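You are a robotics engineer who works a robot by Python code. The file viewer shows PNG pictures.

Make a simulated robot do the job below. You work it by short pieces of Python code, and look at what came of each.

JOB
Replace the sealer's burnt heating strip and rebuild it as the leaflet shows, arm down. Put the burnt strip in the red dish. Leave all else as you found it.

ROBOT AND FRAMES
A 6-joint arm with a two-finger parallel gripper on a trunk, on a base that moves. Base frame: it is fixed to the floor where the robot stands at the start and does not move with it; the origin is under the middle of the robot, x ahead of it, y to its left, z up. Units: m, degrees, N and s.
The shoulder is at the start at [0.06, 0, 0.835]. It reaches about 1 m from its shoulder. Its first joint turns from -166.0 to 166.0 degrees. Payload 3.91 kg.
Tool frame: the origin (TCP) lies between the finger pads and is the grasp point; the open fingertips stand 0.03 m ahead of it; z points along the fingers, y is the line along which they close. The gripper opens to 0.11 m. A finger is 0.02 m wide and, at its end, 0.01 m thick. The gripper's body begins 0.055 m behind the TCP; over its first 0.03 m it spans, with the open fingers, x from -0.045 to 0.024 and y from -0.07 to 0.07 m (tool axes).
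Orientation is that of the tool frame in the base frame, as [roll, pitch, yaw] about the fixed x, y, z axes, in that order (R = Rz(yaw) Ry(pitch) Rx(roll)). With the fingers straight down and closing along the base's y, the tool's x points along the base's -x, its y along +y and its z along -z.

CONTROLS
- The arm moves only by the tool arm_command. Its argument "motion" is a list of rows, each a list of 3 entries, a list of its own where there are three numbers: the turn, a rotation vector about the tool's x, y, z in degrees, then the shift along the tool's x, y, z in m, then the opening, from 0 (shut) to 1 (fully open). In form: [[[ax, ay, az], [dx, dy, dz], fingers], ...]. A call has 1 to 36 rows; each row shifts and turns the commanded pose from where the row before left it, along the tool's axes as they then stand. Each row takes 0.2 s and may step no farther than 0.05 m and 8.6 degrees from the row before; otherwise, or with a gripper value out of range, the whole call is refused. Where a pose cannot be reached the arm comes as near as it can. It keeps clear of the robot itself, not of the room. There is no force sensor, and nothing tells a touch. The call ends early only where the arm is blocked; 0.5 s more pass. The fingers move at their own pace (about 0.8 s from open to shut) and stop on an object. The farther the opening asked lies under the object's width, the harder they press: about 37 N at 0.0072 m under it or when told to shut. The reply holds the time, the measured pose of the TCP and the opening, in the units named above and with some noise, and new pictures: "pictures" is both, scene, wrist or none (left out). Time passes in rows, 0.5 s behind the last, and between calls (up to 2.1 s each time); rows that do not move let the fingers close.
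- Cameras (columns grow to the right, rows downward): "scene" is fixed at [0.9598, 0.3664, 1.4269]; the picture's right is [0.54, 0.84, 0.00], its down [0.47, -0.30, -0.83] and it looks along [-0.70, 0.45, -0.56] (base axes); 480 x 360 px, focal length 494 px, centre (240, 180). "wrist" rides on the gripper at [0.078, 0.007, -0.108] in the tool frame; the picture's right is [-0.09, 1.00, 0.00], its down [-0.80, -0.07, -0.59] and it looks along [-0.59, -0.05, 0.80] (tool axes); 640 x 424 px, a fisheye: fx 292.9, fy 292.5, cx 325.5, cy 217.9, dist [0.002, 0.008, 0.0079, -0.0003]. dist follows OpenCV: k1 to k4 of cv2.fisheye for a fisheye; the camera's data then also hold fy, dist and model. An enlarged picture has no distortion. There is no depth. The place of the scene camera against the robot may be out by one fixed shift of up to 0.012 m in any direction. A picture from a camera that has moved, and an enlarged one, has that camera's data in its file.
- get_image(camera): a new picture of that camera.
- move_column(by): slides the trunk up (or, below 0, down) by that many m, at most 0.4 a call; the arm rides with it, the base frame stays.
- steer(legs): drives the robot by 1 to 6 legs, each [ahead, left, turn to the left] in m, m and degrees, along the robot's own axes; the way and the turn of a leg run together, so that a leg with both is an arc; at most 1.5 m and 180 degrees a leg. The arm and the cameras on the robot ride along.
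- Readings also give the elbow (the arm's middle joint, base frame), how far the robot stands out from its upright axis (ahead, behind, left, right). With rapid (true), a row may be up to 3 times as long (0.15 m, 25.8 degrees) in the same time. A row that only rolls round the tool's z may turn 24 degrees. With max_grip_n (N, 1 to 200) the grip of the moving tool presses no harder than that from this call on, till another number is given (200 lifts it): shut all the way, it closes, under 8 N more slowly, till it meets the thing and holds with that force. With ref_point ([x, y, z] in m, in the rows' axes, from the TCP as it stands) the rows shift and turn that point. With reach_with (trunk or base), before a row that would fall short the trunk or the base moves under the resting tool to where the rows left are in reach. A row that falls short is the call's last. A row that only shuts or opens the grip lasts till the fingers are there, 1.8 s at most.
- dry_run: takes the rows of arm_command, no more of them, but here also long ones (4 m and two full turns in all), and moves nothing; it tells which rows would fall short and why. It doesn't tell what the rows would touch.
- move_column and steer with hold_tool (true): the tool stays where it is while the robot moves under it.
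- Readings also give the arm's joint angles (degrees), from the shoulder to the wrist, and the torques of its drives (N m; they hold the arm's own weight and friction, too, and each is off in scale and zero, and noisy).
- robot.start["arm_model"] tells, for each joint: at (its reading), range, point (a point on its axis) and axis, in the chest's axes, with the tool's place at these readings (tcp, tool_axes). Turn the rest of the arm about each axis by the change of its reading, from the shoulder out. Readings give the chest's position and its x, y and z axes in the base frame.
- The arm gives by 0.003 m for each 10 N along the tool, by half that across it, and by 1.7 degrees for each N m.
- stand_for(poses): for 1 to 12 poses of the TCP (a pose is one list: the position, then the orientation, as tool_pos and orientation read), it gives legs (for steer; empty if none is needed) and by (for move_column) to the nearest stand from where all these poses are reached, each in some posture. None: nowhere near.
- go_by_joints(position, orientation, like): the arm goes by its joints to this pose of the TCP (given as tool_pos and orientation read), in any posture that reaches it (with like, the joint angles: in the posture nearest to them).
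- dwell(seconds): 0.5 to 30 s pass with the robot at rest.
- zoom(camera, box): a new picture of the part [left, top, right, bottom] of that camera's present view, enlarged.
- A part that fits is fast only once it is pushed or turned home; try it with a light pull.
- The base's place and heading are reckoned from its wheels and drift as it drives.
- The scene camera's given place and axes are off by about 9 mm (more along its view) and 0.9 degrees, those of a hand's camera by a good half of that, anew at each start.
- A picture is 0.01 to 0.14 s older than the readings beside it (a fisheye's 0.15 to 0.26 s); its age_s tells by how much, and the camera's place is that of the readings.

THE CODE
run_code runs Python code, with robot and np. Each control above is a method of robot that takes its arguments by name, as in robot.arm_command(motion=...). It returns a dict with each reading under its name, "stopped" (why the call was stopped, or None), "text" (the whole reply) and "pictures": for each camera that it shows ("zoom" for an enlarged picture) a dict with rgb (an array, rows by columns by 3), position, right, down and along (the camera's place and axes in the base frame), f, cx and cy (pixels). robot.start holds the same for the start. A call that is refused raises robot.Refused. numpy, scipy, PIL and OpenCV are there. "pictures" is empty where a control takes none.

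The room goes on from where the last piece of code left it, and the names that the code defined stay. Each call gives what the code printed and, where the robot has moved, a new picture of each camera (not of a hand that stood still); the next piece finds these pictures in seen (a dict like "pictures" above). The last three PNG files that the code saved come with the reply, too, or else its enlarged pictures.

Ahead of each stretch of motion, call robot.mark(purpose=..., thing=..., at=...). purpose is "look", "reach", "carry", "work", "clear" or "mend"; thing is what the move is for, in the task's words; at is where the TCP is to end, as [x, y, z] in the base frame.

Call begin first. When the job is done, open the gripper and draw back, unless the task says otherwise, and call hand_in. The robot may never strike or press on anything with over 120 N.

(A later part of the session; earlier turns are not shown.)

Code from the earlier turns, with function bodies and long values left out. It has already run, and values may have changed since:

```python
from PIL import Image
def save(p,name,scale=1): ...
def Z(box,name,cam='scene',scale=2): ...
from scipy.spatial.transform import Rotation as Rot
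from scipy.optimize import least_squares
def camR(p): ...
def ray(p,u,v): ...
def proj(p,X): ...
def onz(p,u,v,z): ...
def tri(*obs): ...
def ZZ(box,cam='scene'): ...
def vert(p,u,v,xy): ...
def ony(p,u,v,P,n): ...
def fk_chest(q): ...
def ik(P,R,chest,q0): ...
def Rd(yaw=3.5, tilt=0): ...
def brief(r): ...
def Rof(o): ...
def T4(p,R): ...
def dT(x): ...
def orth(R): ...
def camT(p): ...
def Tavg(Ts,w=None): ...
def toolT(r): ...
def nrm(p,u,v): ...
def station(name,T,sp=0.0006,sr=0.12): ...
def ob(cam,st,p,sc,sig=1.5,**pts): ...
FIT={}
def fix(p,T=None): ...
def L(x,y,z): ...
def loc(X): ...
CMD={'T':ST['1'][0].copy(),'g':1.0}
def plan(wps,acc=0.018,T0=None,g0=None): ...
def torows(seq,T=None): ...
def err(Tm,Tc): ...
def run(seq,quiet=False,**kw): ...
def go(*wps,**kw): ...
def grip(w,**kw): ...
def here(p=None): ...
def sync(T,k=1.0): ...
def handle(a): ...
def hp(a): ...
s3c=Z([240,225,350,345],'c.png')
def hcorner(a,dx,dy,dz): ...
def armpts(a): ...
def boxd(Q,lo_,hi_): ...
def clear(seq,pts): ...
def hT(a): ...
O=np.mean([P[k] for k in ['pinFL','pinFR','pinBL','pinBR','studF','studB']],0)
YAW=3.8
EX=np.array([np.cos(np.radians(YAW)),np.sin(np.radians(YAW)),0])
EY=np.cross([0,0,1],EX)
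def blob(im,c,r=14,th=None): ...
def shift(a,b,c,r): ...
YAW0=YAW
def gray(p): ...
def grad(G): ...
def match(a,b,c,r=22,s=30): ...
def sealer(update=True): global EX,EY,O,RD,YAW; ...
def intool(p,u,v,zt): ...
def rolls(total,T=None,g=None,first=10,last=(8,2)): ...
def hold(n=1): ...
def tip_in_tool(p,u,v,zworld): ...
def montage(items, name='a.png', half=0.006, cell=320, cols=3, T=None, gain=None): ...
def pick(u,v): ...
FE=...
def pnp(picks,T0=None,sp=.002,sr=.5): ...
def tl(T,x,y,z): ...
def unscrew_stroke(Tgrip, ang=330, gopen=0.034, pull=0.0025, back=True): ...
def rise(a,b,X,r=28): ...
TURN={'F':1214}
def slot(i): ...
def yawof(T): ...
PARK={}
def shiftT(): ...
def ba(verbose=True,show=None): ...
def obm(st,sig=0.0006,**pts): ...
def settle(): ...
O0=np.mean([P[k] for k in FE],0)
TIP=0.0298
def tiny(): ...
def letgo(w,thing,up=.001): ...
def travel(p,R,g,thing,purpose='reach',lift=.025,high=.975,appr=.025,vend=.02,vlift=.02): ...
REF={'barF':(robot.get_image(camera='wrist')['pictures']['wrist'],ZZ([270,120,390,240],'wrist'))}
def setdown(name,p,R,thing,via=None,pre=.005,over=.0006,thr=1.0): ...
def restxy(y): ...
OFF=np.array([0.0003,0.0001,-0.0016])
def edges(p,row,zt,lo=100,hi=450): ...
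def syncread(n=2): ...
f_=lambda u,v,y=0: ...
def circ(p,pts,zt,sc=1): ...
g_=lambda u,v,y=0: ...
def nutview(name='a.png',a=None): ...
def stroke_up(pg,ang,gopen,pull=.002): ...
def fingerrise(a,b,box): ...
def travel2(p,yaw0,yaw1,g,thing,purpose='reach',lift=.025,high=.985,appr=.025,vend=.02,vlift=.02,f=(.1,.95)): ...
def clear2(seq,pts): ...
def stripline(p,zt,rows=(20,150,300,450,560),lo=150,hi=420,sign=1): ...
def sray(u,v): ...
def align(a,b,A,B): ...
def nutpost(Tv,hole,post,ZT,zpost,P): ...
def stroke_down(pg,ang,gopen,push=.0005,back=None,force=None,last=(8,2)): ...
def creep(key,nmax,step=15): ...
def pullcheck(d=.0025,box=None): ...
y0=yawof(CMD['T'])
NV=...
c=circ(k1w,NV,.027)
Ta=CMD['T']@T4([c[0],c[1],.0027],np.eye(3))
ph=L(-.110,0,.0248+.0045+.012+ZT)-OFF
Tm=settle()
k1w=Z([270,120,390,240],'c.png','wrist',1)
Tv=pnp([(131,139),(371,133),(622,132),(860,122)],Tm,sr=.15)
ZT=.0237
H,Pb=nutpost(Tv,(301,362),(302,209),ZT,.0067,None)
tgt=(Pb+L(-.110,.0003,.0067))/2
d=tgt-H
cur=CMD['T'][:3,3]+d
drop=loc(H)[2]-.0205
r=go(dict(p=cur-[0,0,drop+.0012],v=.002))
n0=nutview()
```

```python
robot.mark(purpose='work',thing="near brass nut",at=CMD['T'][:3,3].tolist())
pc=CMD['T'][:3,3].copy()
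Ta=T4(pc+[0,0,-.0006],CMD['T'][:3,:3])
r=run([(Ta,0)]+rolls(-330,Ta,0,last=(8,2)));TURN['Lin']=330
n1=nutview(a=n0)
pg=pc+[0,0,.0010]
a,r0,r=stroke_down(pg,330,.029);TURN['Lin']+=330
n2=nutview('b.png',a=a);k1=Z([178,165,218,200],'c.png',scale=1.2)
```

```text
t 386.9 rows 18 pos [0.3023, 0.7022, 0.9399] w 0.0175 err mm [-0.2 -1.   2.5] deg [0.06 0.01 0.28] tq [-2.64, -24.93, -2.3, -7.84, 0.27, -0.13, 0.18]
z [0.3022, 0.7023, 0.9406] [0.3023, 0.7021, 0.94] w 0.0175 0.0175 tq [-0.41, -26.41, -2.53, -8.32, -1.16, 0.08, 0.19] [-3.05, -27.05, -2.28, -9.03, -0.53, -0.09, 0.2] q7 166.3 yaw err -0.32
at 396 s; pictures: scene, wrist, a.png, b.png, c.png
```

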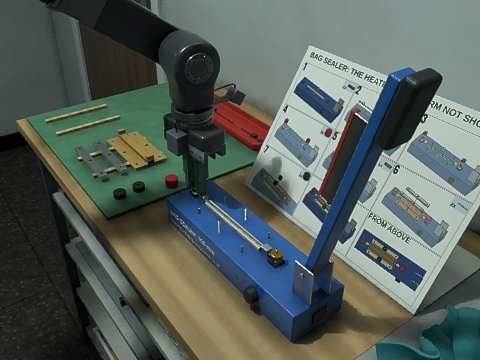

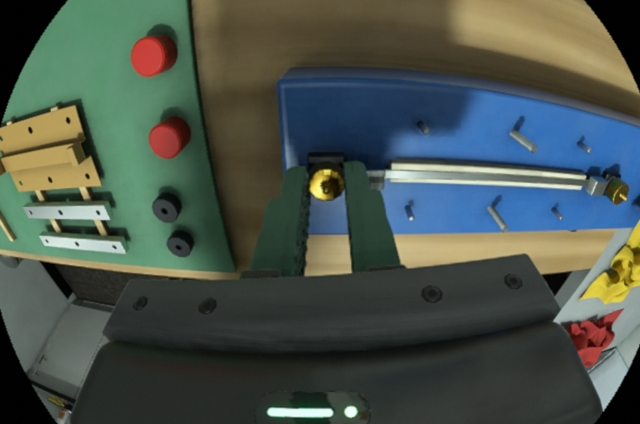

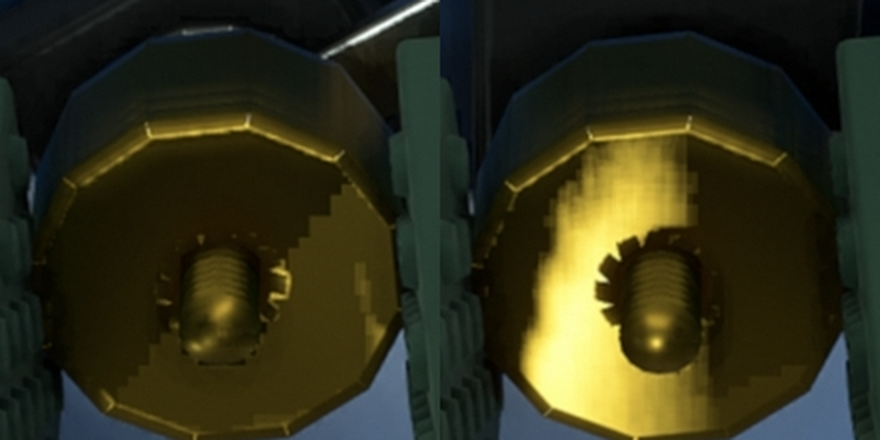

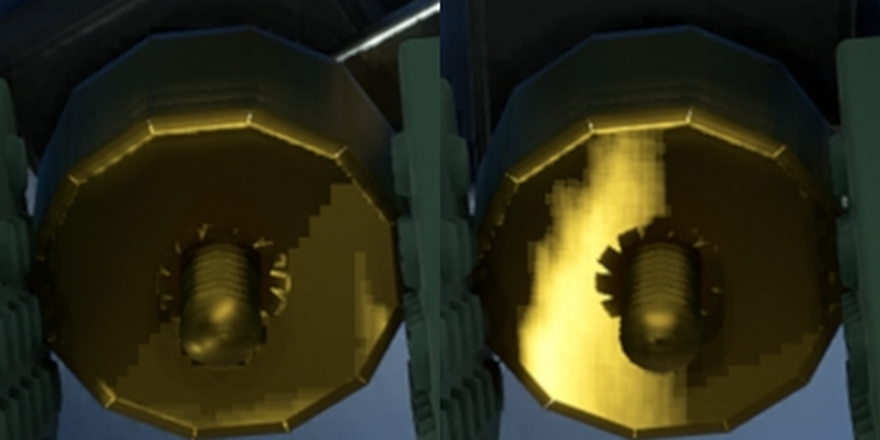

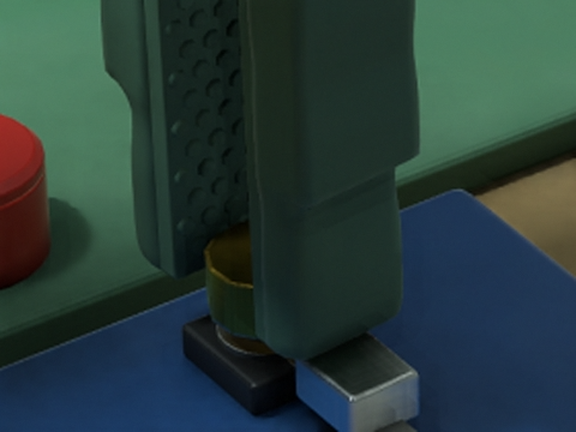

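```python
pg=pg+[0,0,-.0004]
a,r0,r=stroke_down(pg,330,.029);TURN['Lin']+=330
assert r['joint torques'][6]<.36
a,r0,r=stroke_down(pg,100,.029,back=210,push=.001);TURN['Lin']+=100
BX=[184,176,212,200];b=[ZZ(BX)]
for i in range(2):
    creep('Lin',1,step=16);b.append(ZZ(BX))
settle();n3=nutview('c.png',a=a)
Image.fromarray(np.hstack([x['rgb'][:,60:420] for x in b]).astype('uint8')).save('b.png')
```

```text
z [0.3024, 0.7039, 0.9393] [0.302, 0.7041, 0.939] w 0.0175 0.0175 tq [-4.8, -27.07, -2.46, -7.77, -0.24, 0.49, 0.26] [-3.27, -26.49, -2.7, -8.16, -0.2, 0.47, 0.13] q7 165.8 yaw err 0.38
z [0.3025, 0.703, 0.941] [0.3028, 0.703, 0.9408] w 0.0175 0.0175 tq [-2.18, -25.69, -2.74, -7.6, -0.63, 0.3, 0.24] [-3.25, -22.91, -2.72, -8.02, 0.06, -0.08, 0.21] q7 55.6 yaw err 0.58
1106 w 0.0175 tq7 0.37 yaw err 0.58 q7 71.4
1122 w 0.0177 tq7 0.33 yaw err 0.78 q7 87.4
settled err mm [-2.  -0.5  2.6] deg [-0.21  0.09  0.71] tq [-1.15, -24.91, -2.46, -8.17, -0.64, -0.12, 0.31] w 0.0177
at 413 s; pictures: scene, wrist, c.png, b.png
```

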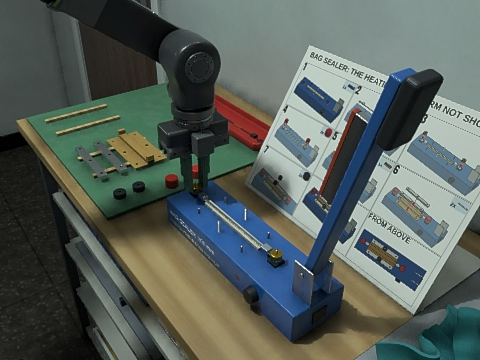

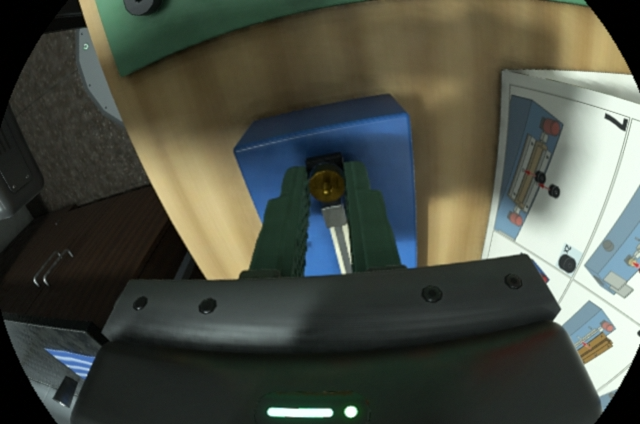

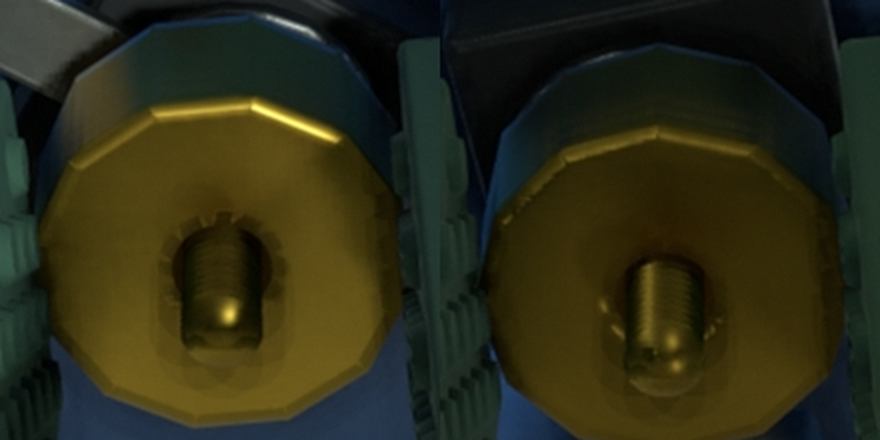

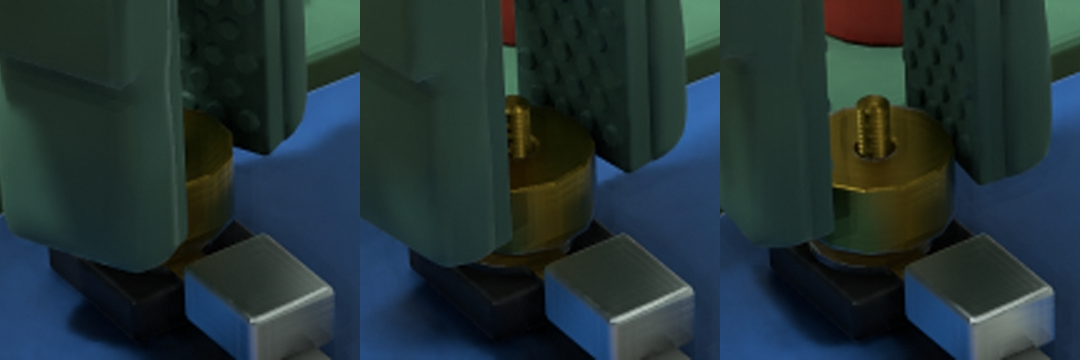

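```python
pullcheck(.004,BX)
y0=yawof(CMD['T']);CMD['T'][:3,3]+=[-.001,-.0005,.001]
letgo(.040,"near brass nut",up=-.0025)
travel2(PARK['capR'][:3,3]+[0,0,.0005],y0,YAW,None,"far red cap",high=.975,appr=.035,lift=.016)
Tm=settle();sealer()
k1w=Z([270,120,390,240],'c.png','wrist',1)
old=REF['capR'];Image.fromarray(np.hstack([k1w['rgb'],old['rgb']]).astype('uint8')).save('c.png')
```

```text
pull: dz 0.0 dtq [ 0.6 -5.4  0.  -1.7 -0.5  0.6 -0.1]
clear 0.239
t 417.4 rows 8 pos [0.1828, 0.7678, 0.8846] w 0.0399 err mm [-1.4 -0.1  0.5] deg [ 0.08  0.21 -0.09] tq [-0.44, -29.16, -2.36, -8.79, -0.95, 0.03, 0.09]
settled err mm [-1.1  0.1 -0. ] deg [ 0.14  0.21 -0.07] tq [-1.21, -30.48, -2.91, -8.55, -1.0, 0.02, 0.15] w 0.0399
sealer shift mm [ 0.33 -2.98] deg 0.802 n 8 res 0.38
at 418 s; pictures: scene, wrist, b.png, c.png
```

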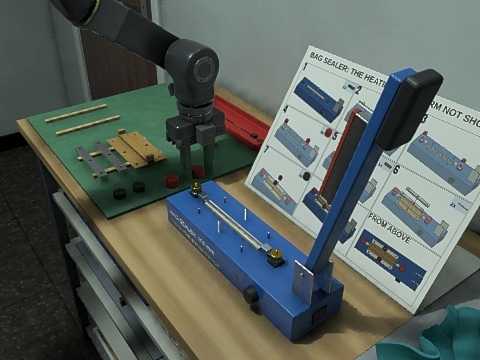

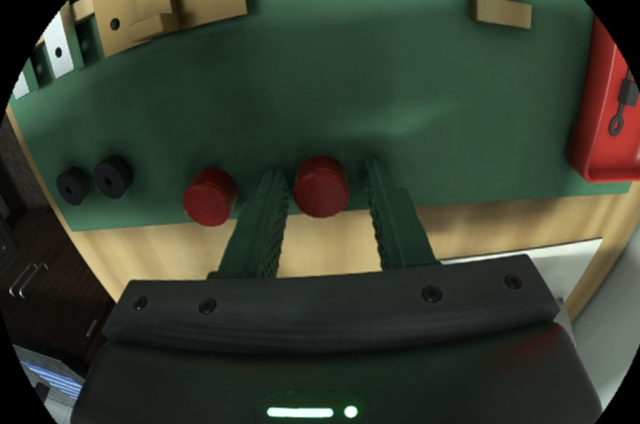

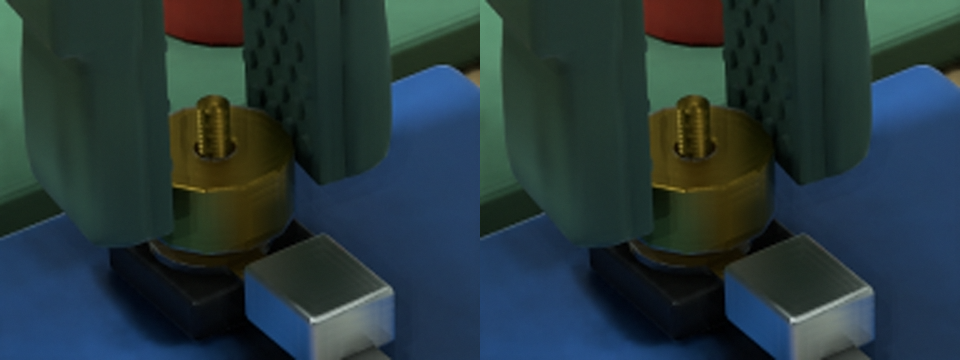

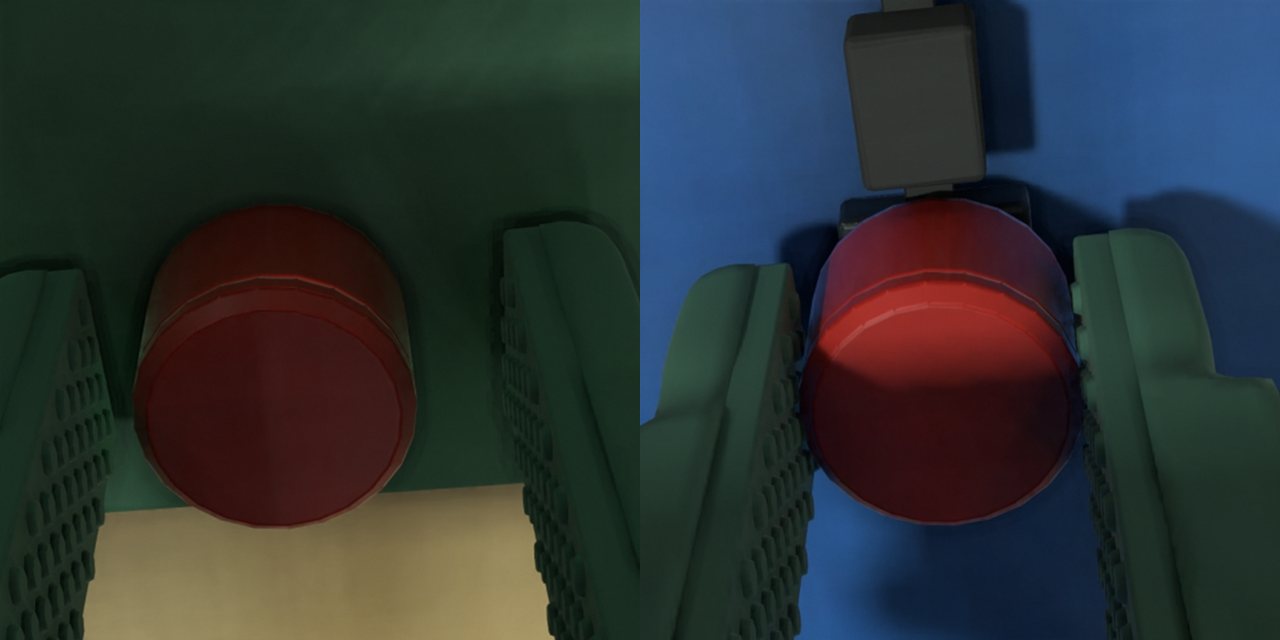

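```python
c=circ(k1w,[(148,420),(402,410),(270,311),(277,524),(180,347),(365,340)],.0155)
CMD['T']=Tm.copy()
Ta=CMD['T']@T4([c[0],c[1],0],np.eye(3));Ta[:3,:3]=Rd(yawof(Tm))
run(plan([dict(p=Ta[:3,3],R=Ta[:3,:3],v=.003)])+[(Ta,0)]);syncread(1)
ph=L(.110,0,.0286+.0155+.017)-OFF
travel2(ph,yawof(Tm),YAW,None,"far red cap",purpose='carry',lift=.012,high=.985,appr=.015,vend=.008,vlift=.01)
Tm=settle()
montage([('w',L(*FE[k])) for k in ['pinFR','pinBR']],T=Tm,cell=240,cols=2,half=.008)
k1w=Z([270,100,390,220],'c.png','wrist',1);k1=Z([255,225,295,270],'b.png',scale=1.2)
```

```text
circle centre mm [-0.85 -2.52] dia 23.87 res [ 0.11 -0.02 -0.1  -0.05 -0.06  0.12]
t 418.7 rows 2 pos [0.1837, 0.7664, 0.8838] w 0.026 err mm [-0.5  0.8 -0.3] deg [-0.19 -0.12  0.17] tq [-1.51, -29.51, -2.61, -8.78, -0.91, -0.12, 0.22]
clear 0.018
t 422.5 rows 14 pos [0.522, 0.721, 0.958] w 0.026 err mm [0.7 0.1 0.3] deg [-0.  -0.   0.3] tq [-1.39, -31.3, -2.53, -9.64, -1.21, -0.1, 0.16]
settled err mm [ 0.7 -0.1  0. ] deg [-0.04 -0.02  0.26] tq [-0.67, -30.82, -2.35, -9.93, -1.1, -0.01, 0.22] w 0.026
at 423 s; pictures: scene, wrist, a.png, c.png, b.png
```

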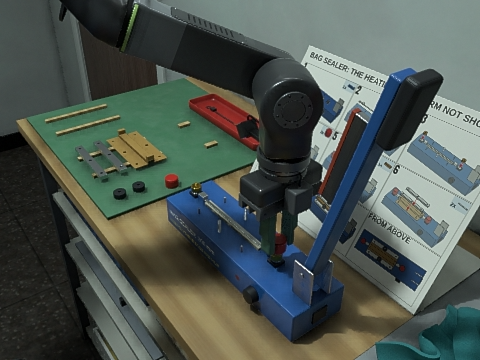

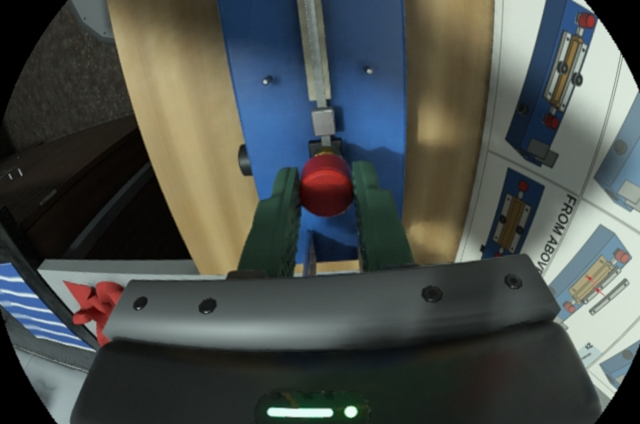

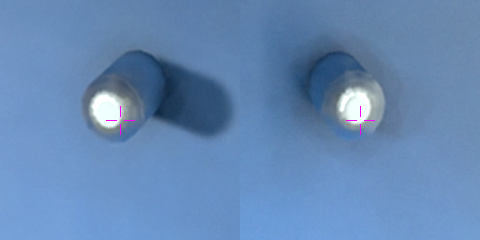

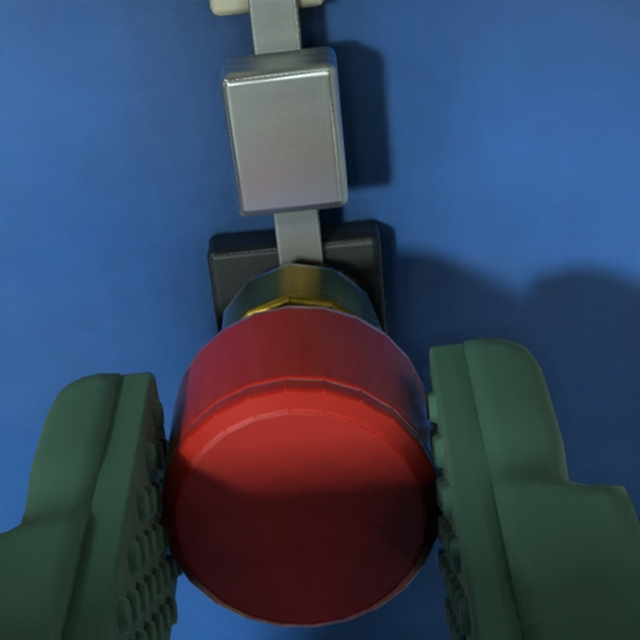

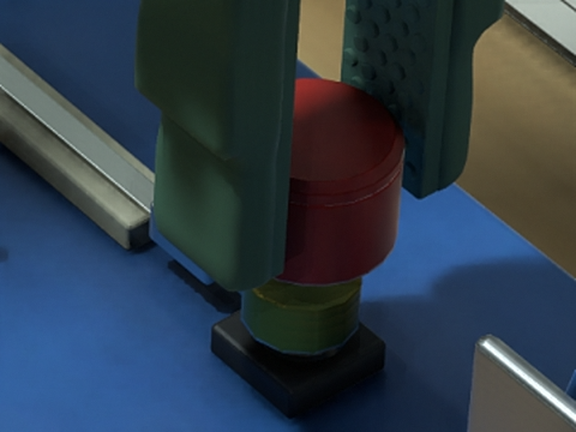

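```python
T0_=T4(Tm[:3,3]+[0,0,-.001],Tm[:3,:3])
Tv=pnp([(106,110),(354,106)],T0_,sp=.001,sr=.12)
c=circ(k1w,[(176,520),(428,510),(297,412),(304,621)],.0152)
H=tl(Tv,c[0],c[1],.0152);print('cap top local',loc(H)*1e3)
d=L(.110,.0003,0)-H;d[2]=0;print('shift',d*1e3)
CMD['T']=T4(Tv[:3,3],Tm[:3,:3]);cur=CMD['T'][:3,3]+d;drop=loc(H)[2]-.0286
robot.mark(purpose='carry',thing="far red cap",at=(cur-[0,0,drop]).tolist())
r=go(dict(p=cur-[0,0,.002],v=.0015,r=0),dict(p=cur-[0,0,drop-.004],v=.003))
k1=Z([255,225,295,270],'b.png',scale=1.2)
```

```text
pnp - cmd: mm [ 0.88  0.54 -0.09] deg [ 0.02 -0.01 -0.08] res(0.1mm) [0.5 0.6]
  tcp loc mm [111.26   0.25  61.63]
circle centre mm [-0.04  0.03] dia 23.78 res [ 0.14  0.14 -0.15 -0.13]
cap top local [111.3099   0.2693  46.4262]
shift [-1.3082 -0.0745  0.    ]
t 424.5 rows 6 pos [0.52, 0.7211, 0.9442] w 0.026 err mm [-1.5 -0.2  1.4] deg [-0.06  0.01 -0.07] tq [-1.38, -31.51, -2.69, -9.86, -1.12, -0.05, 0.19]
at 425 s; pictures: scene, wrist, b.png
```

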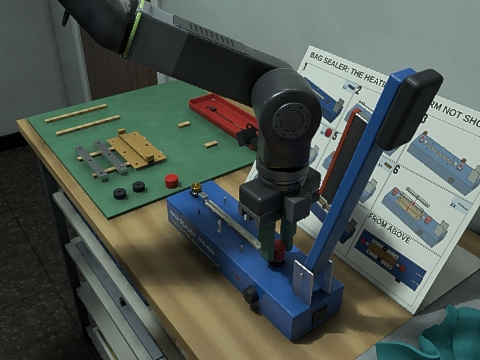

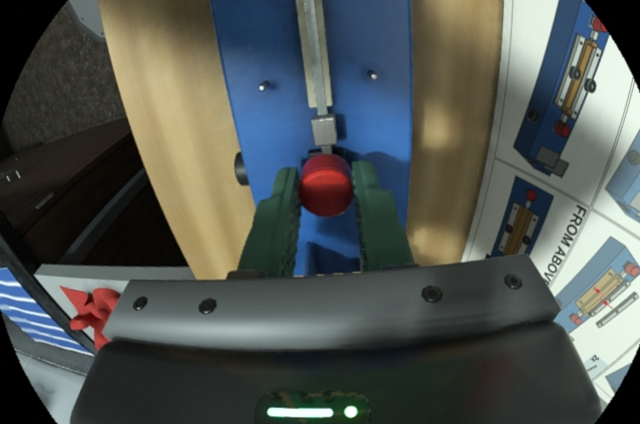

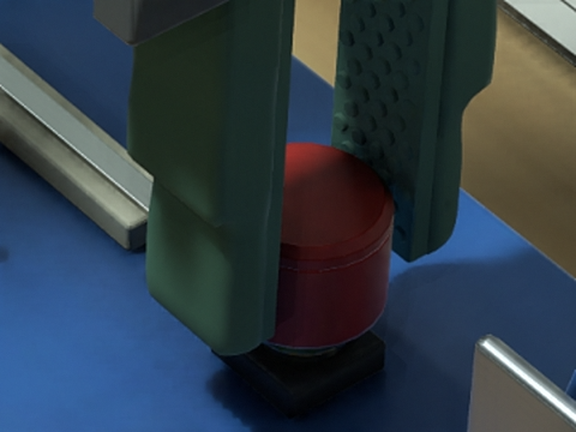

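```python
robot.mark(purpose='work',thing="far red cap",at=(cur-[0,0,drop]).tolist())
seat=cur-[0,0,drop]+EX*.0005
BR=[262,232,292,268]
r=go(dict(p=seat-[0,0,.001],v=.002));b1=ZZ(BR)
r=go(dict(p=seat-[0,0,.0055],v=.002));b2=ZZ(BR)
Image.fromarray(np.hstack([x['rgb'][:,40:440] for x in (b1,b2)]).astype('uint8')).save('b.png')
# where the first picture had the cap's lower rim, carried to the sealer's present place
old=ony(fix(s3c),372/2,230/2,O0+Rot.from_euler('z',YAW0,degrees=True).apply([.110,0,0])+np.array([.77,-.64,0])*.013,np.array([.77,-.64,0]))
print('old rim z',(old[2]-O[2])*1e3, proj(fix(b2),(shiftT()@np.r_[old,1])[:3])-[40,0])
```

```text
t 425.3 rows 3 pos [0.5213, 0.721, 0.9409] w 0.026 err mm [-0.7 -0.3  3.1] deg [ 0.04  0.02 -0.07] tq [-0.07, -29.14, -2.43, -8.71, -1.66, -0.24, 0.19]
t 426.1 rows 3 pos [0.5204, 0.7209, 0.9398] w 0.026 err mm [-1.6 -0.4  6.5] deg [-0.05 -0.09  0.03] tq [1.5, -22.26, -2.6, -7.1, -0.82, -0.39, 0.15]
old rim z 8.517895043240852 [[194.2147 317.796 ]]
at 426 s; pictures: scene, wrist, b.png
```

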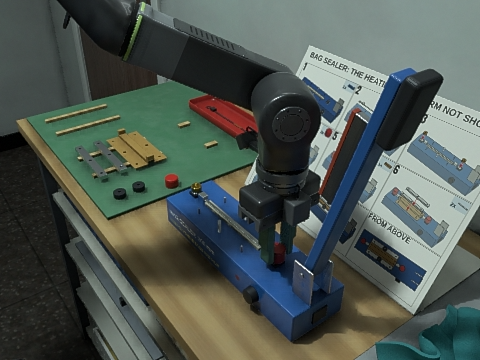

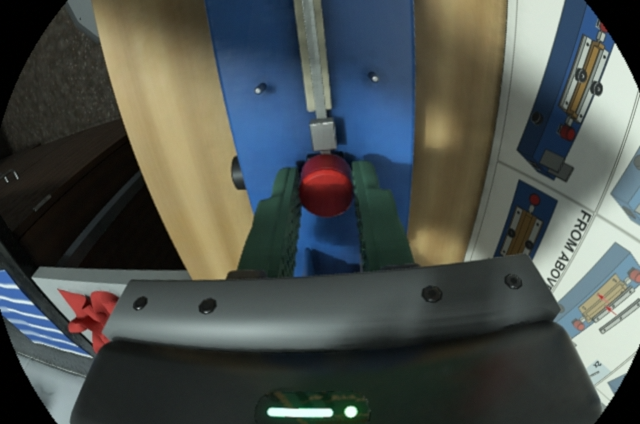

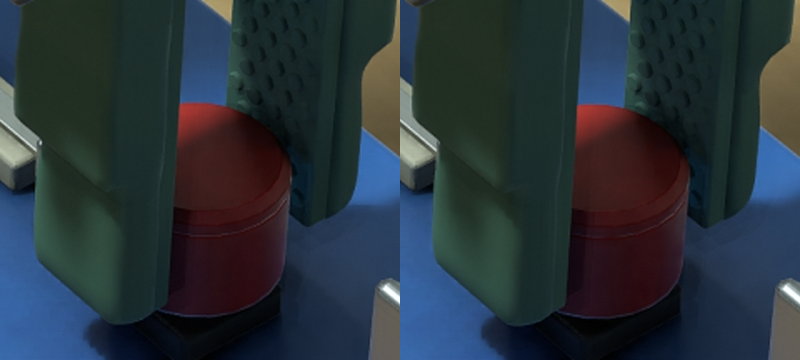

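```python
r=go(dict(p=seat+[0,0,.0014],v=.003));settle();b3=ZZ(BR)
print(match(b2,b3,(260,305),20,15),match(b2,b3,(350,215),20,15))
Image.fromarray(np.hstack([x['rgb'][:,40:440] for x in (b2,b3)]).astype('uint8')).save('b.png')
```

```text
t 427.0 rows 3 pos [0.5205, 0.721, 0.9398] w 0.026 err mm [-1.5 -0.3 -0.4] deg [ 0.05 -0.08 -0.17] tq [-0.52, -35.71, -2.29, -10.75, -1.53, -0.01, 0.15]
settled err mm [-1.3 -0.3 -0.6] deg [ 0.03 -0.06 -0.12] tq [0.04, -36.06, -2.25, -12.01, -1.88, -0.1, 0.21] w 0.026
(array([-0.2875, -0.0794]), np.float32(0.99257463)) (array([0.0561, 0.0366]), np.float32(0.97234714))
at 428 s; pictures: scene, wrist, b.png
```

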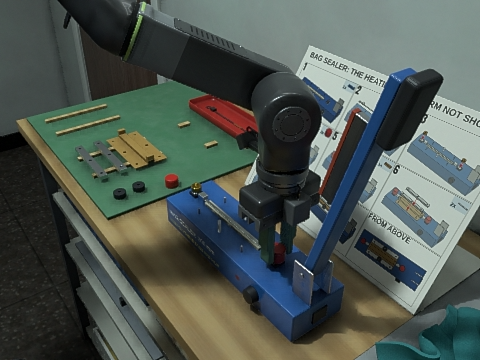

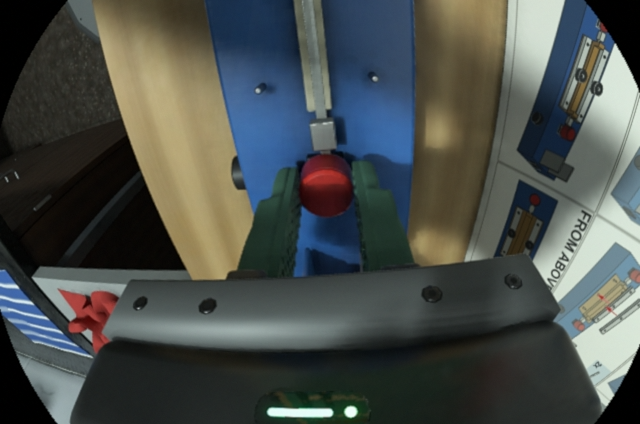

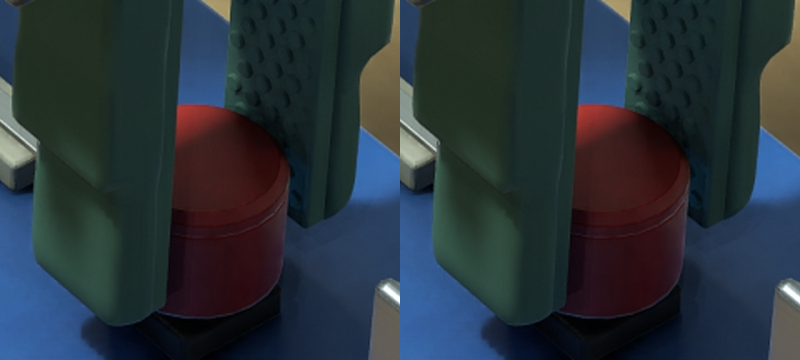

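```python
CMD['T'][:3,3]+=[-.001,-.0002,.0014]
letgo(.040,"far red cap",up=-.002)
travel2(PARK['capL'][:3,3],YAW,YAW,None,"near red cap",high=.985,appr=.035,lift=.02)
Tm=settle()
k1w=Z([270,120,390,240],'c.png','wrist',1)
```

```text
clear 0.019
t 432.2 rows 13 pos [0.1889, 0.7067, 0.8838] w 0.04 err mm [ 1.1  0.9 -0.5] deg [ 0.19  0.12 -0.1 ] tq [-0.79, -26.4, -2.34, -8.01, -0.82, 0.04, 0.16]
settled err mm [1.  0.6 0.2] deg [ 0.17  0.12 -0.16] tq [-1.24, -26.43, -2.7, -7.67, -0.85, -0.03, 0.16] w 0.04
at 433 s; pictures: scene, wrist, c.png
```

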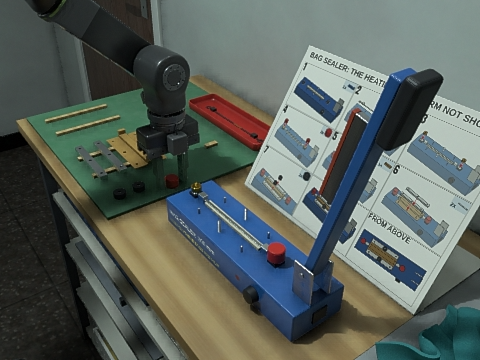

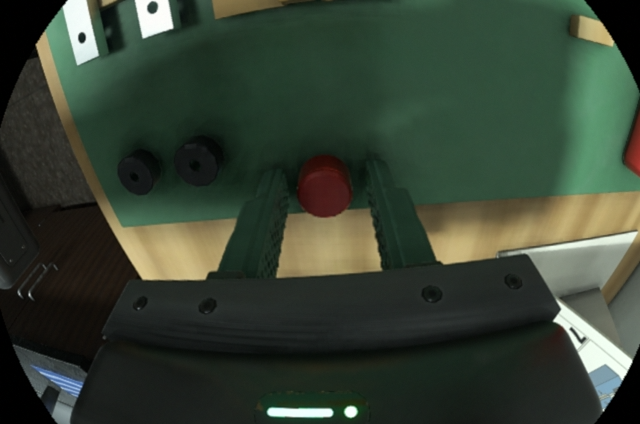

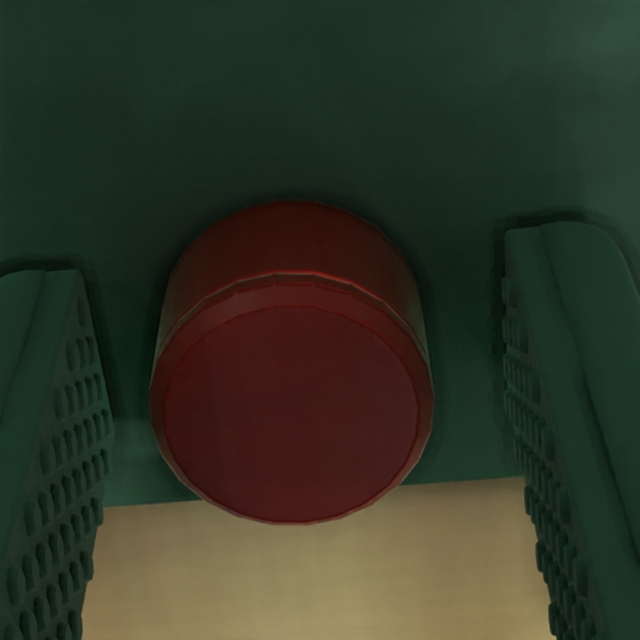

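```python
c=circ(k1w,[(165,416),(419,406),(287,307),(294,520)],.0153)
CMD['T']=Tm.copy()
Ta=CMD['T']@T4([c[0],c[1],0],np.eye(3));Ta[:3,:3]=Rd(yawof(Tm))
run([(Ta,CMD['g']),(Ta,0)]);syncread(1)
ph=L(-.110,0,.0286+.0155+.017)-OFF
travel2(ph,yawof(Tm),YAW,None,"near red cap",purpose='carry',lift=.012,high=.98,appr=.015,vend=.008,vlift=.01)
Tm=settle()
montage([('w',L(*FE[k])) for k in ['pinFL','pinBL']],T=Tm,cell=240,cols=2,half=.008)
k1w=Z([270,100,390,220],'c.png','wrist',1);k1=Z([178,162,218,207],'b.png',scale=1.2)
```

```text
circle centre mm [-0.45 -0.94] dia 23.72 res [ 0.07  0.07 -0.07 -0.06]
t 433.5 rows 2 pos [0.1885, 0.7051, 0.8832] w 0.0257 err mm [-0.8 -0.4 -1.3] deg [0.09 0.11 0.05] tq [-1.07, -26.72, -2.48, -7.29, -0.87, -0.11, 0.17]
clear 0.238
t 435.7 rows 9 pos [0.3028, 0.704, 0.9592] w 0.0257 err mm [0.8 0.7 1.5] deg [-0.18 -0.31 -0.2 ] tq [-1.98, -25.07, -2.71, -8.53, -0.89, -0.08, 0.19]
settled err mm [0.5 0.4 1.8] deg [-0.2  -0.35 -0.22] tq [-1.13, -25.63, -2.77, -9.02, -0.97, 0.1, 0.19] w 0.0257
at 436 s; pictures: scene, wrist, a.png, c.png, b.png
```

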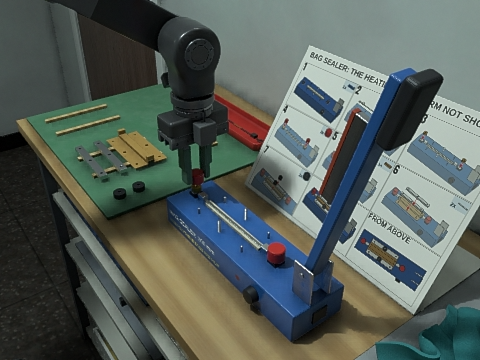

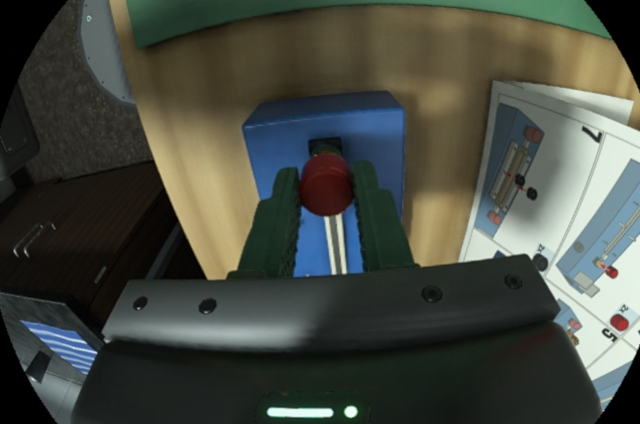

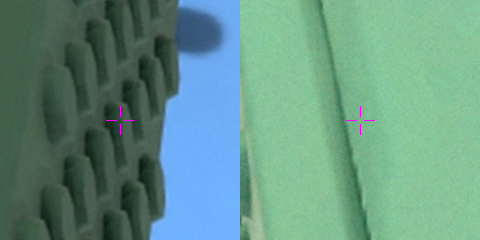

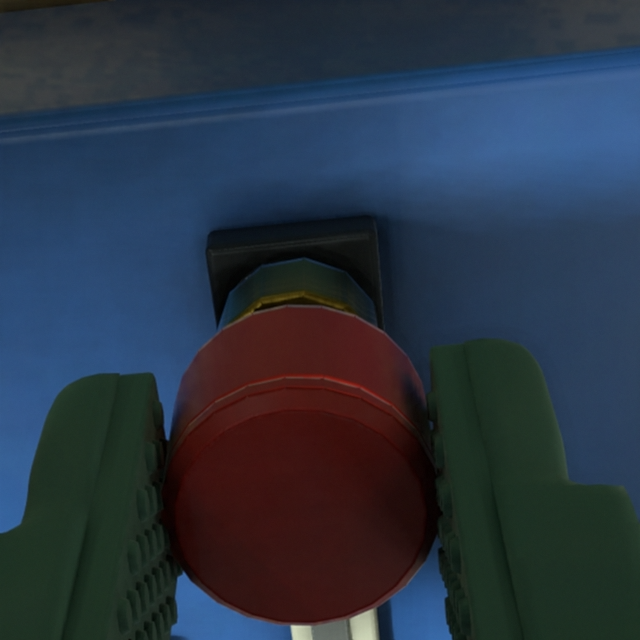

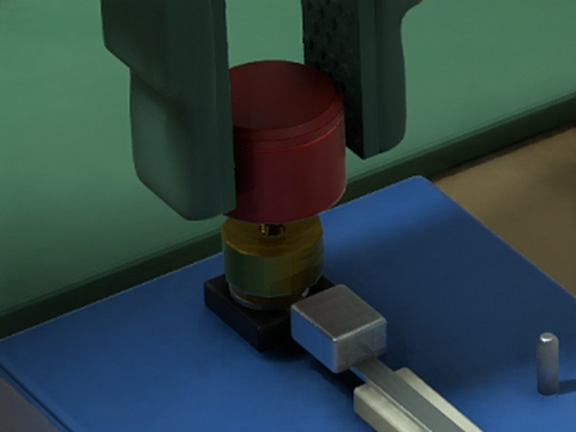

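```python
def blockmid(T,pts): return loc(np.mean([onz(fix(k1w,T),u,v,O[2]) for u,v in pts],0))
bias=blockmid(Tv,[(210,236),(378,219)])-[.100,0,0]
Tn=T4(Tm[:3,3]+[0,0,-.0012],Tm[:3,:3]);m=blockmid(Tn,[(209,231),(375,215)])-bias-[-.120,0,0];print('bias',bias*1e3,'hand error',-m*1e3)
Tn[:3,3]-=EX*m[0]+EY*m[1]
c=circ(k1w,[(177,518),(429,508),(297,410),(304,619)],.0148)
H=tl(Tn,c[0],c[1],.0148);print('cap top local',loc(H)*1e3)
ks=fix(k1);print('scene right edge of cap',proj(ks,H+[0,0,-.008]+ks['right']*.013)*1.2,'of nut',proj(ks,L(-.11,0,.014)+ks['right']*.0093)*1.2)
d=L(-.110,.0003,0)-H;d[2]=0;print('shift',d*1e3)
CMD['T']=Tn.copy();cur=CMD['T'][:3,3]+d;drop=loc(H)[2]-.0286
robot.mark(purpose='carry',thing="near red cap",at=(cur-[0,0,drop]).tolist())
r=go(dict(p=cur-[0,0,.002],v=.0015,r=0),dict(p=cur-[0,0,drop-.004],v=.003))
k1=Z([178,162,218,207],'b.png',scale=1.2)
```

```text
bias [0.1375 0.356  0.    ] hand error [ 0.6785  0.3928 -0.    ]
circle centre mm [0.43 0.17] dia 23.66 res [ 0.15  0.14 -0.16 -0.14]
cap top local [-109.4634    0.7489   48.4844]
scene right edge of cap [[345.0696 131.1888]] of nut [[325.0962 249.5255]]
shift [-0.4988 -0.4905  0.    ]
t 438.0 rows 7 pos [0.3016, 0.7032, 0.9438] w 0.0257 err mm [-1.  -0.4  1.4] deg [-0.08  0.03 -0.08] tq [-0.81, -26.04, -2.84, -8.52, -0.88, -0.07, 0.16]
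at 438 s; pictures: scene, wrist, b.png
```

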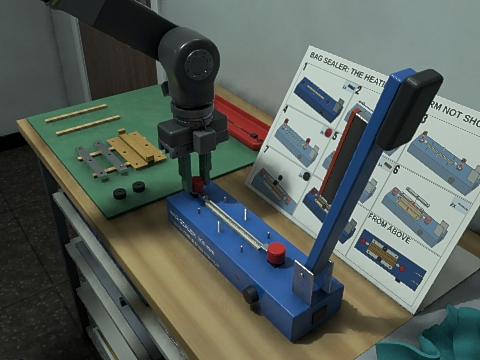

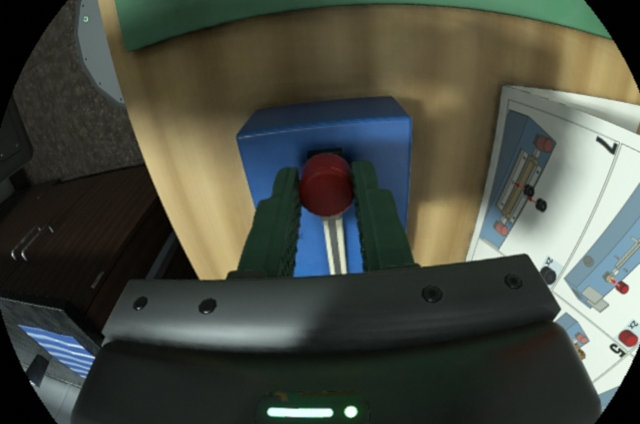

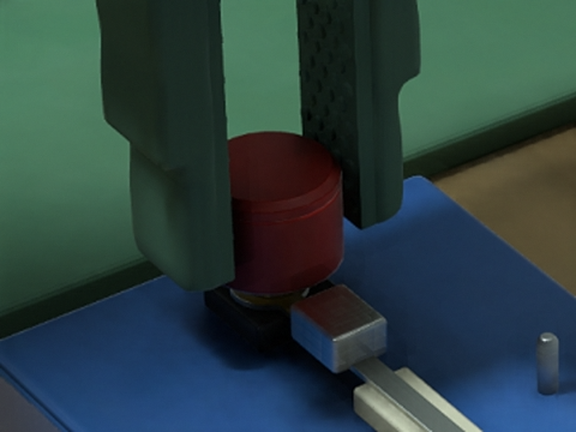

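```python
seat=cur-[0,0,drop]+EX*.0003
robot.mark(purpose='work',thing="near red cap",at=seat.tolist())
BL=[183,170,213,205]
r=go(dict(p=seat-[0,0,.0058],v=.002));b2=ZZ(BL)
r=go(dict(p=seat+[0,0,.0010],v=.003));settle();b3=ZZ(BL)
print(match(b2,b3,(270,110),20,15),match(b2,b3,(310,230),20,15))
print('top as first seen would be at',proj(fix(b3),L(-.1107,0,.0286))-[40,0])
Image.fromarray(np.hstack([x['rgb'][:,40:440] for x in (b2,b3)]).astype('uint8')).save('b.png')
```

```text
t 439.2 rows 5 pos [0.3024, 0.7025, 0.9395] w 0.0257 err mm [-0.5 -1.1  6.9] deg [ 0.22  0.05 -0.18] tq [-1.81, -16.6, -2.41, -5.25, -0.26, -0.25, 0.18]
t 440.0 rows 3 pos [0.3024, 0.7026, 0.9395] w 0.0257 err mm [-0.5 -1.   0.1] deg [ 0.12  0.04 -0.18] tq [-1.21, -27.07, -2.12, -8.56, -1.09, 0.12, 0.12]
settled err mm [-1.1 -0.8  0.1] deg [ 0.23  0.06 -0.13] tq [-1.14, -26.81, -2.49, -8.42, -1.07, 0.22, 0.12] w 0.0257
(array([0.1634, 0.0683]), np.float32(0.9376622)) (array([0.0092, 0.0017]), np.float32(0.9928706))
top as first seen would be at [[180.8537 113.9401]]
at 441 s; pictures: scene, wrist, b.png
```

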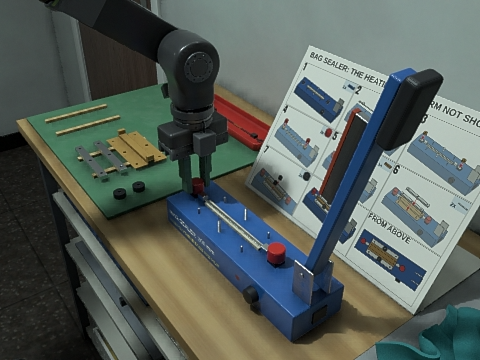

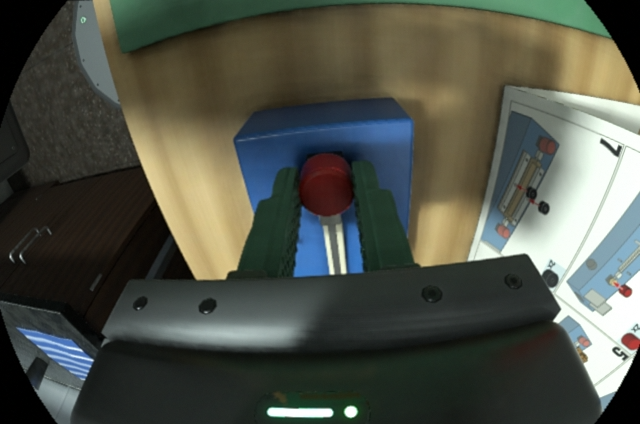

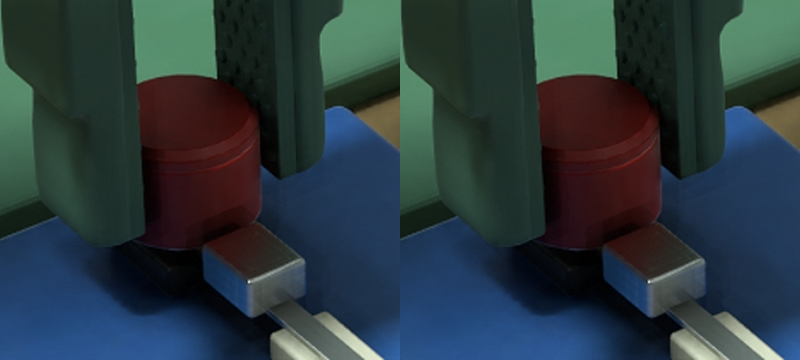

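```python
r=go(dict(p=seat+[0,0,.0020],v=.002));b4=ZZ(BL)
d,q=match(b3,b4,(270,110),20,15);print(d,q)
assert abs(d[1])<1.5 and r['joint torques'][1]<-27.3
CMD['T'][:3,3]+=[-.0007,-.0005,.0013]
letgo(.040,"near red cap",up=-.0022)
travel2(PARK['cov'][:3,3]+[0,0,.001],YAW,3.9,.023,"cover",high=.975,appr=.03,lift=.02)
Tm=settle()
k1w=Z([210,10,420,220],'c.png','wrist',1.5)
```

```text
t 440.8 rows 1 pos [0.3024, 0.7026, 0.9395] w 0.0257 err mm [-0.5 -1.  -0.9] deg [ 0.22  0.05 -0.18] tq [-0.79, -28.64, -2.81, -9.11, -1.31, 0.49, 0.16]
[ 0.0302 -0.0129] 0.98259634
clear 0.239
t 444.4 rows 11 pos [0.029, 0.6942, 0.8946] w 0.0228 err mm [-0.8 -0.8  1.8] deg [-0.11  0.09  0.1 ] tq [-1.13, -27.97, -2.88, -7.85, -0.94, -0.09, 0.21]
settled err mm [-1.  -1.   1.2] deg [-0.08  0.15  0.13] tq [-0.95, -27.66, -2.52, -8.04, -0.88, 0.01, 0.2] w 0.0228
at 445 s; pictures: scene, wrist, c.png
```

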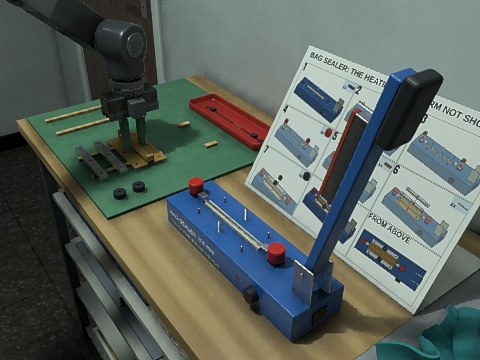

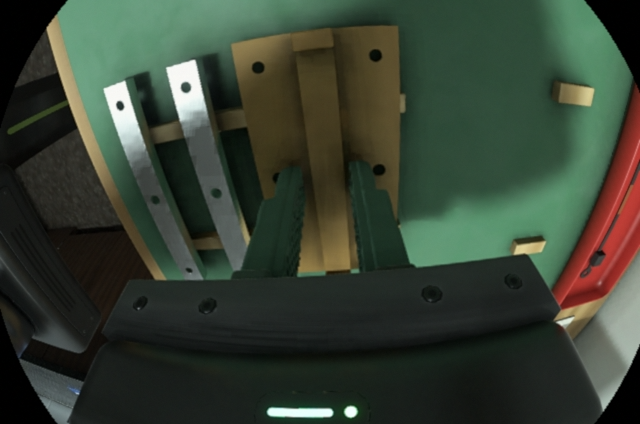

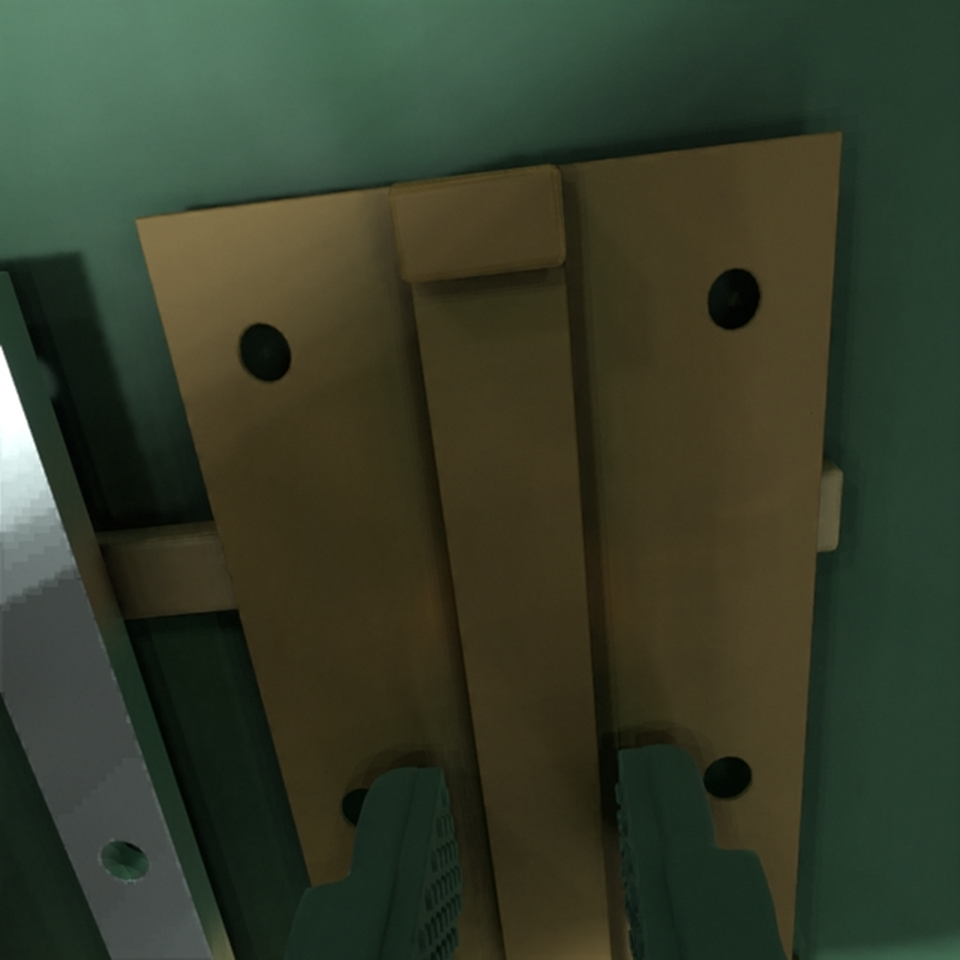

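```python
def partpose(obs,zt,yaw=0,sz=.003,st=.5):
    # obs: (picture,u,v,part point); gives the part's pose in the tool frame
    T0=T4([0,0,zt],np.diag([-1.,1,-1]));D=[(nrm(p,u,v),np.array(X,float)) for p,u,v,X in obs];Mi=np.linalg.inv(FIT['M'])
    def f(x):
        C=Mi@T0@dT(x);res=[]
        for d,X in D:
            c=C[:3,:3]@X+C[:3,3];n=np.linalg.norm(c);res.append((c/n-d)*n/1e-4)
        return np.r_[np.concatenate(res),x[2]/sz,x[3:5]/np.radians(st)]
    s=least_squares(f,np.zeros(6),x_scale=1e-3);T=T0@dT(s.x)
    print('part in tool mm',(T[:3,3]*1e3).round(2),'tilt,yaw',np.degrees(s.x[3:]).round(2),'res',np.linalg.norm(s.fun[:-3].reshape(-1,3),axis=1).round(1));return T
k=1.5
Tp=partpose([(k1w,265/k,352/k,(-.06,-.027,.0004)),(k1w,734/k,298/k,(-.06,.027,.0004)),(k1w,728/k,777/k,(0,.027,.0004)),(k1w,136/k,219/k,(-.074,-.038,.0004)),(k1w,841/k,132/k,(-.074,.038,.0004))],.035,st=.2)
CMD['T']=Tm.copy();Wp=Tm@Tp
Ta=T4(Wp[:3,3]+[0,0,.0026+TIP],Rd(np.degrees(np.arctan2(Wp[1,0],Wp[0,0]))));print(err(Ta,Tm))
run(plan([dict(p=Ta[:3,3],R=Ta[:3,:3],v=.002)])+[(Ta,0)]);syncread(1)
ph=L(0,0,.0026+TIP+.028)-OFF
travel2(ph,yawof(Ta),YAW,None,"cover",purpose='carry',lift=.012,high=.995,appr=.02,vend=.008,vlift=.008)
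Tm=settle()
k1w=Z([210,10,420,220],'c.png','wrist',1.5);k1=Z([185,170,285,265],'b.png',scale=2)
```

```text
part in tool mm [ 0.96  1.26 36.55] tilt,yaw [ 0.02 -0.13 -0.  ] res [1.7 1.2 0.7 0.9 1.5]
(array([-1.1433,  1.1392, -4.1466]), array([ 0.0797, -0.1493, -0.0001]))
t 446.3 rows 4 pos [0.0285, 0.6947, 0.8885] w 0.0153 err mm [ 0.8 -0.5 -1.4] deg [ 0.21 -0.19 -0.03] tq [-1.15, -27.85, -2.65, -8.2, -0.9, -0.09, 0.12]
clear 0.128
t 450.5 rows 16 pos [0.4112, 0.7128, 0.9568] w 0.0153 err mm [-0.4  0.7 -0.2] deg [-0.23  0.38 -0.1 ] tq [-1.56, -28.5, -2.26, -9.1, -1.13, -0.03, 0.21]
settled err mm [-0.5  0.9 -0.3] deg [-0.23  0.4  -0.07] tq [-1.17, -27.85, -2.45, -9.04, -1.12, -0.02, 0.19] w 0.0153
at 451 s; pictures: scene, wrist, c.png, b.png
```

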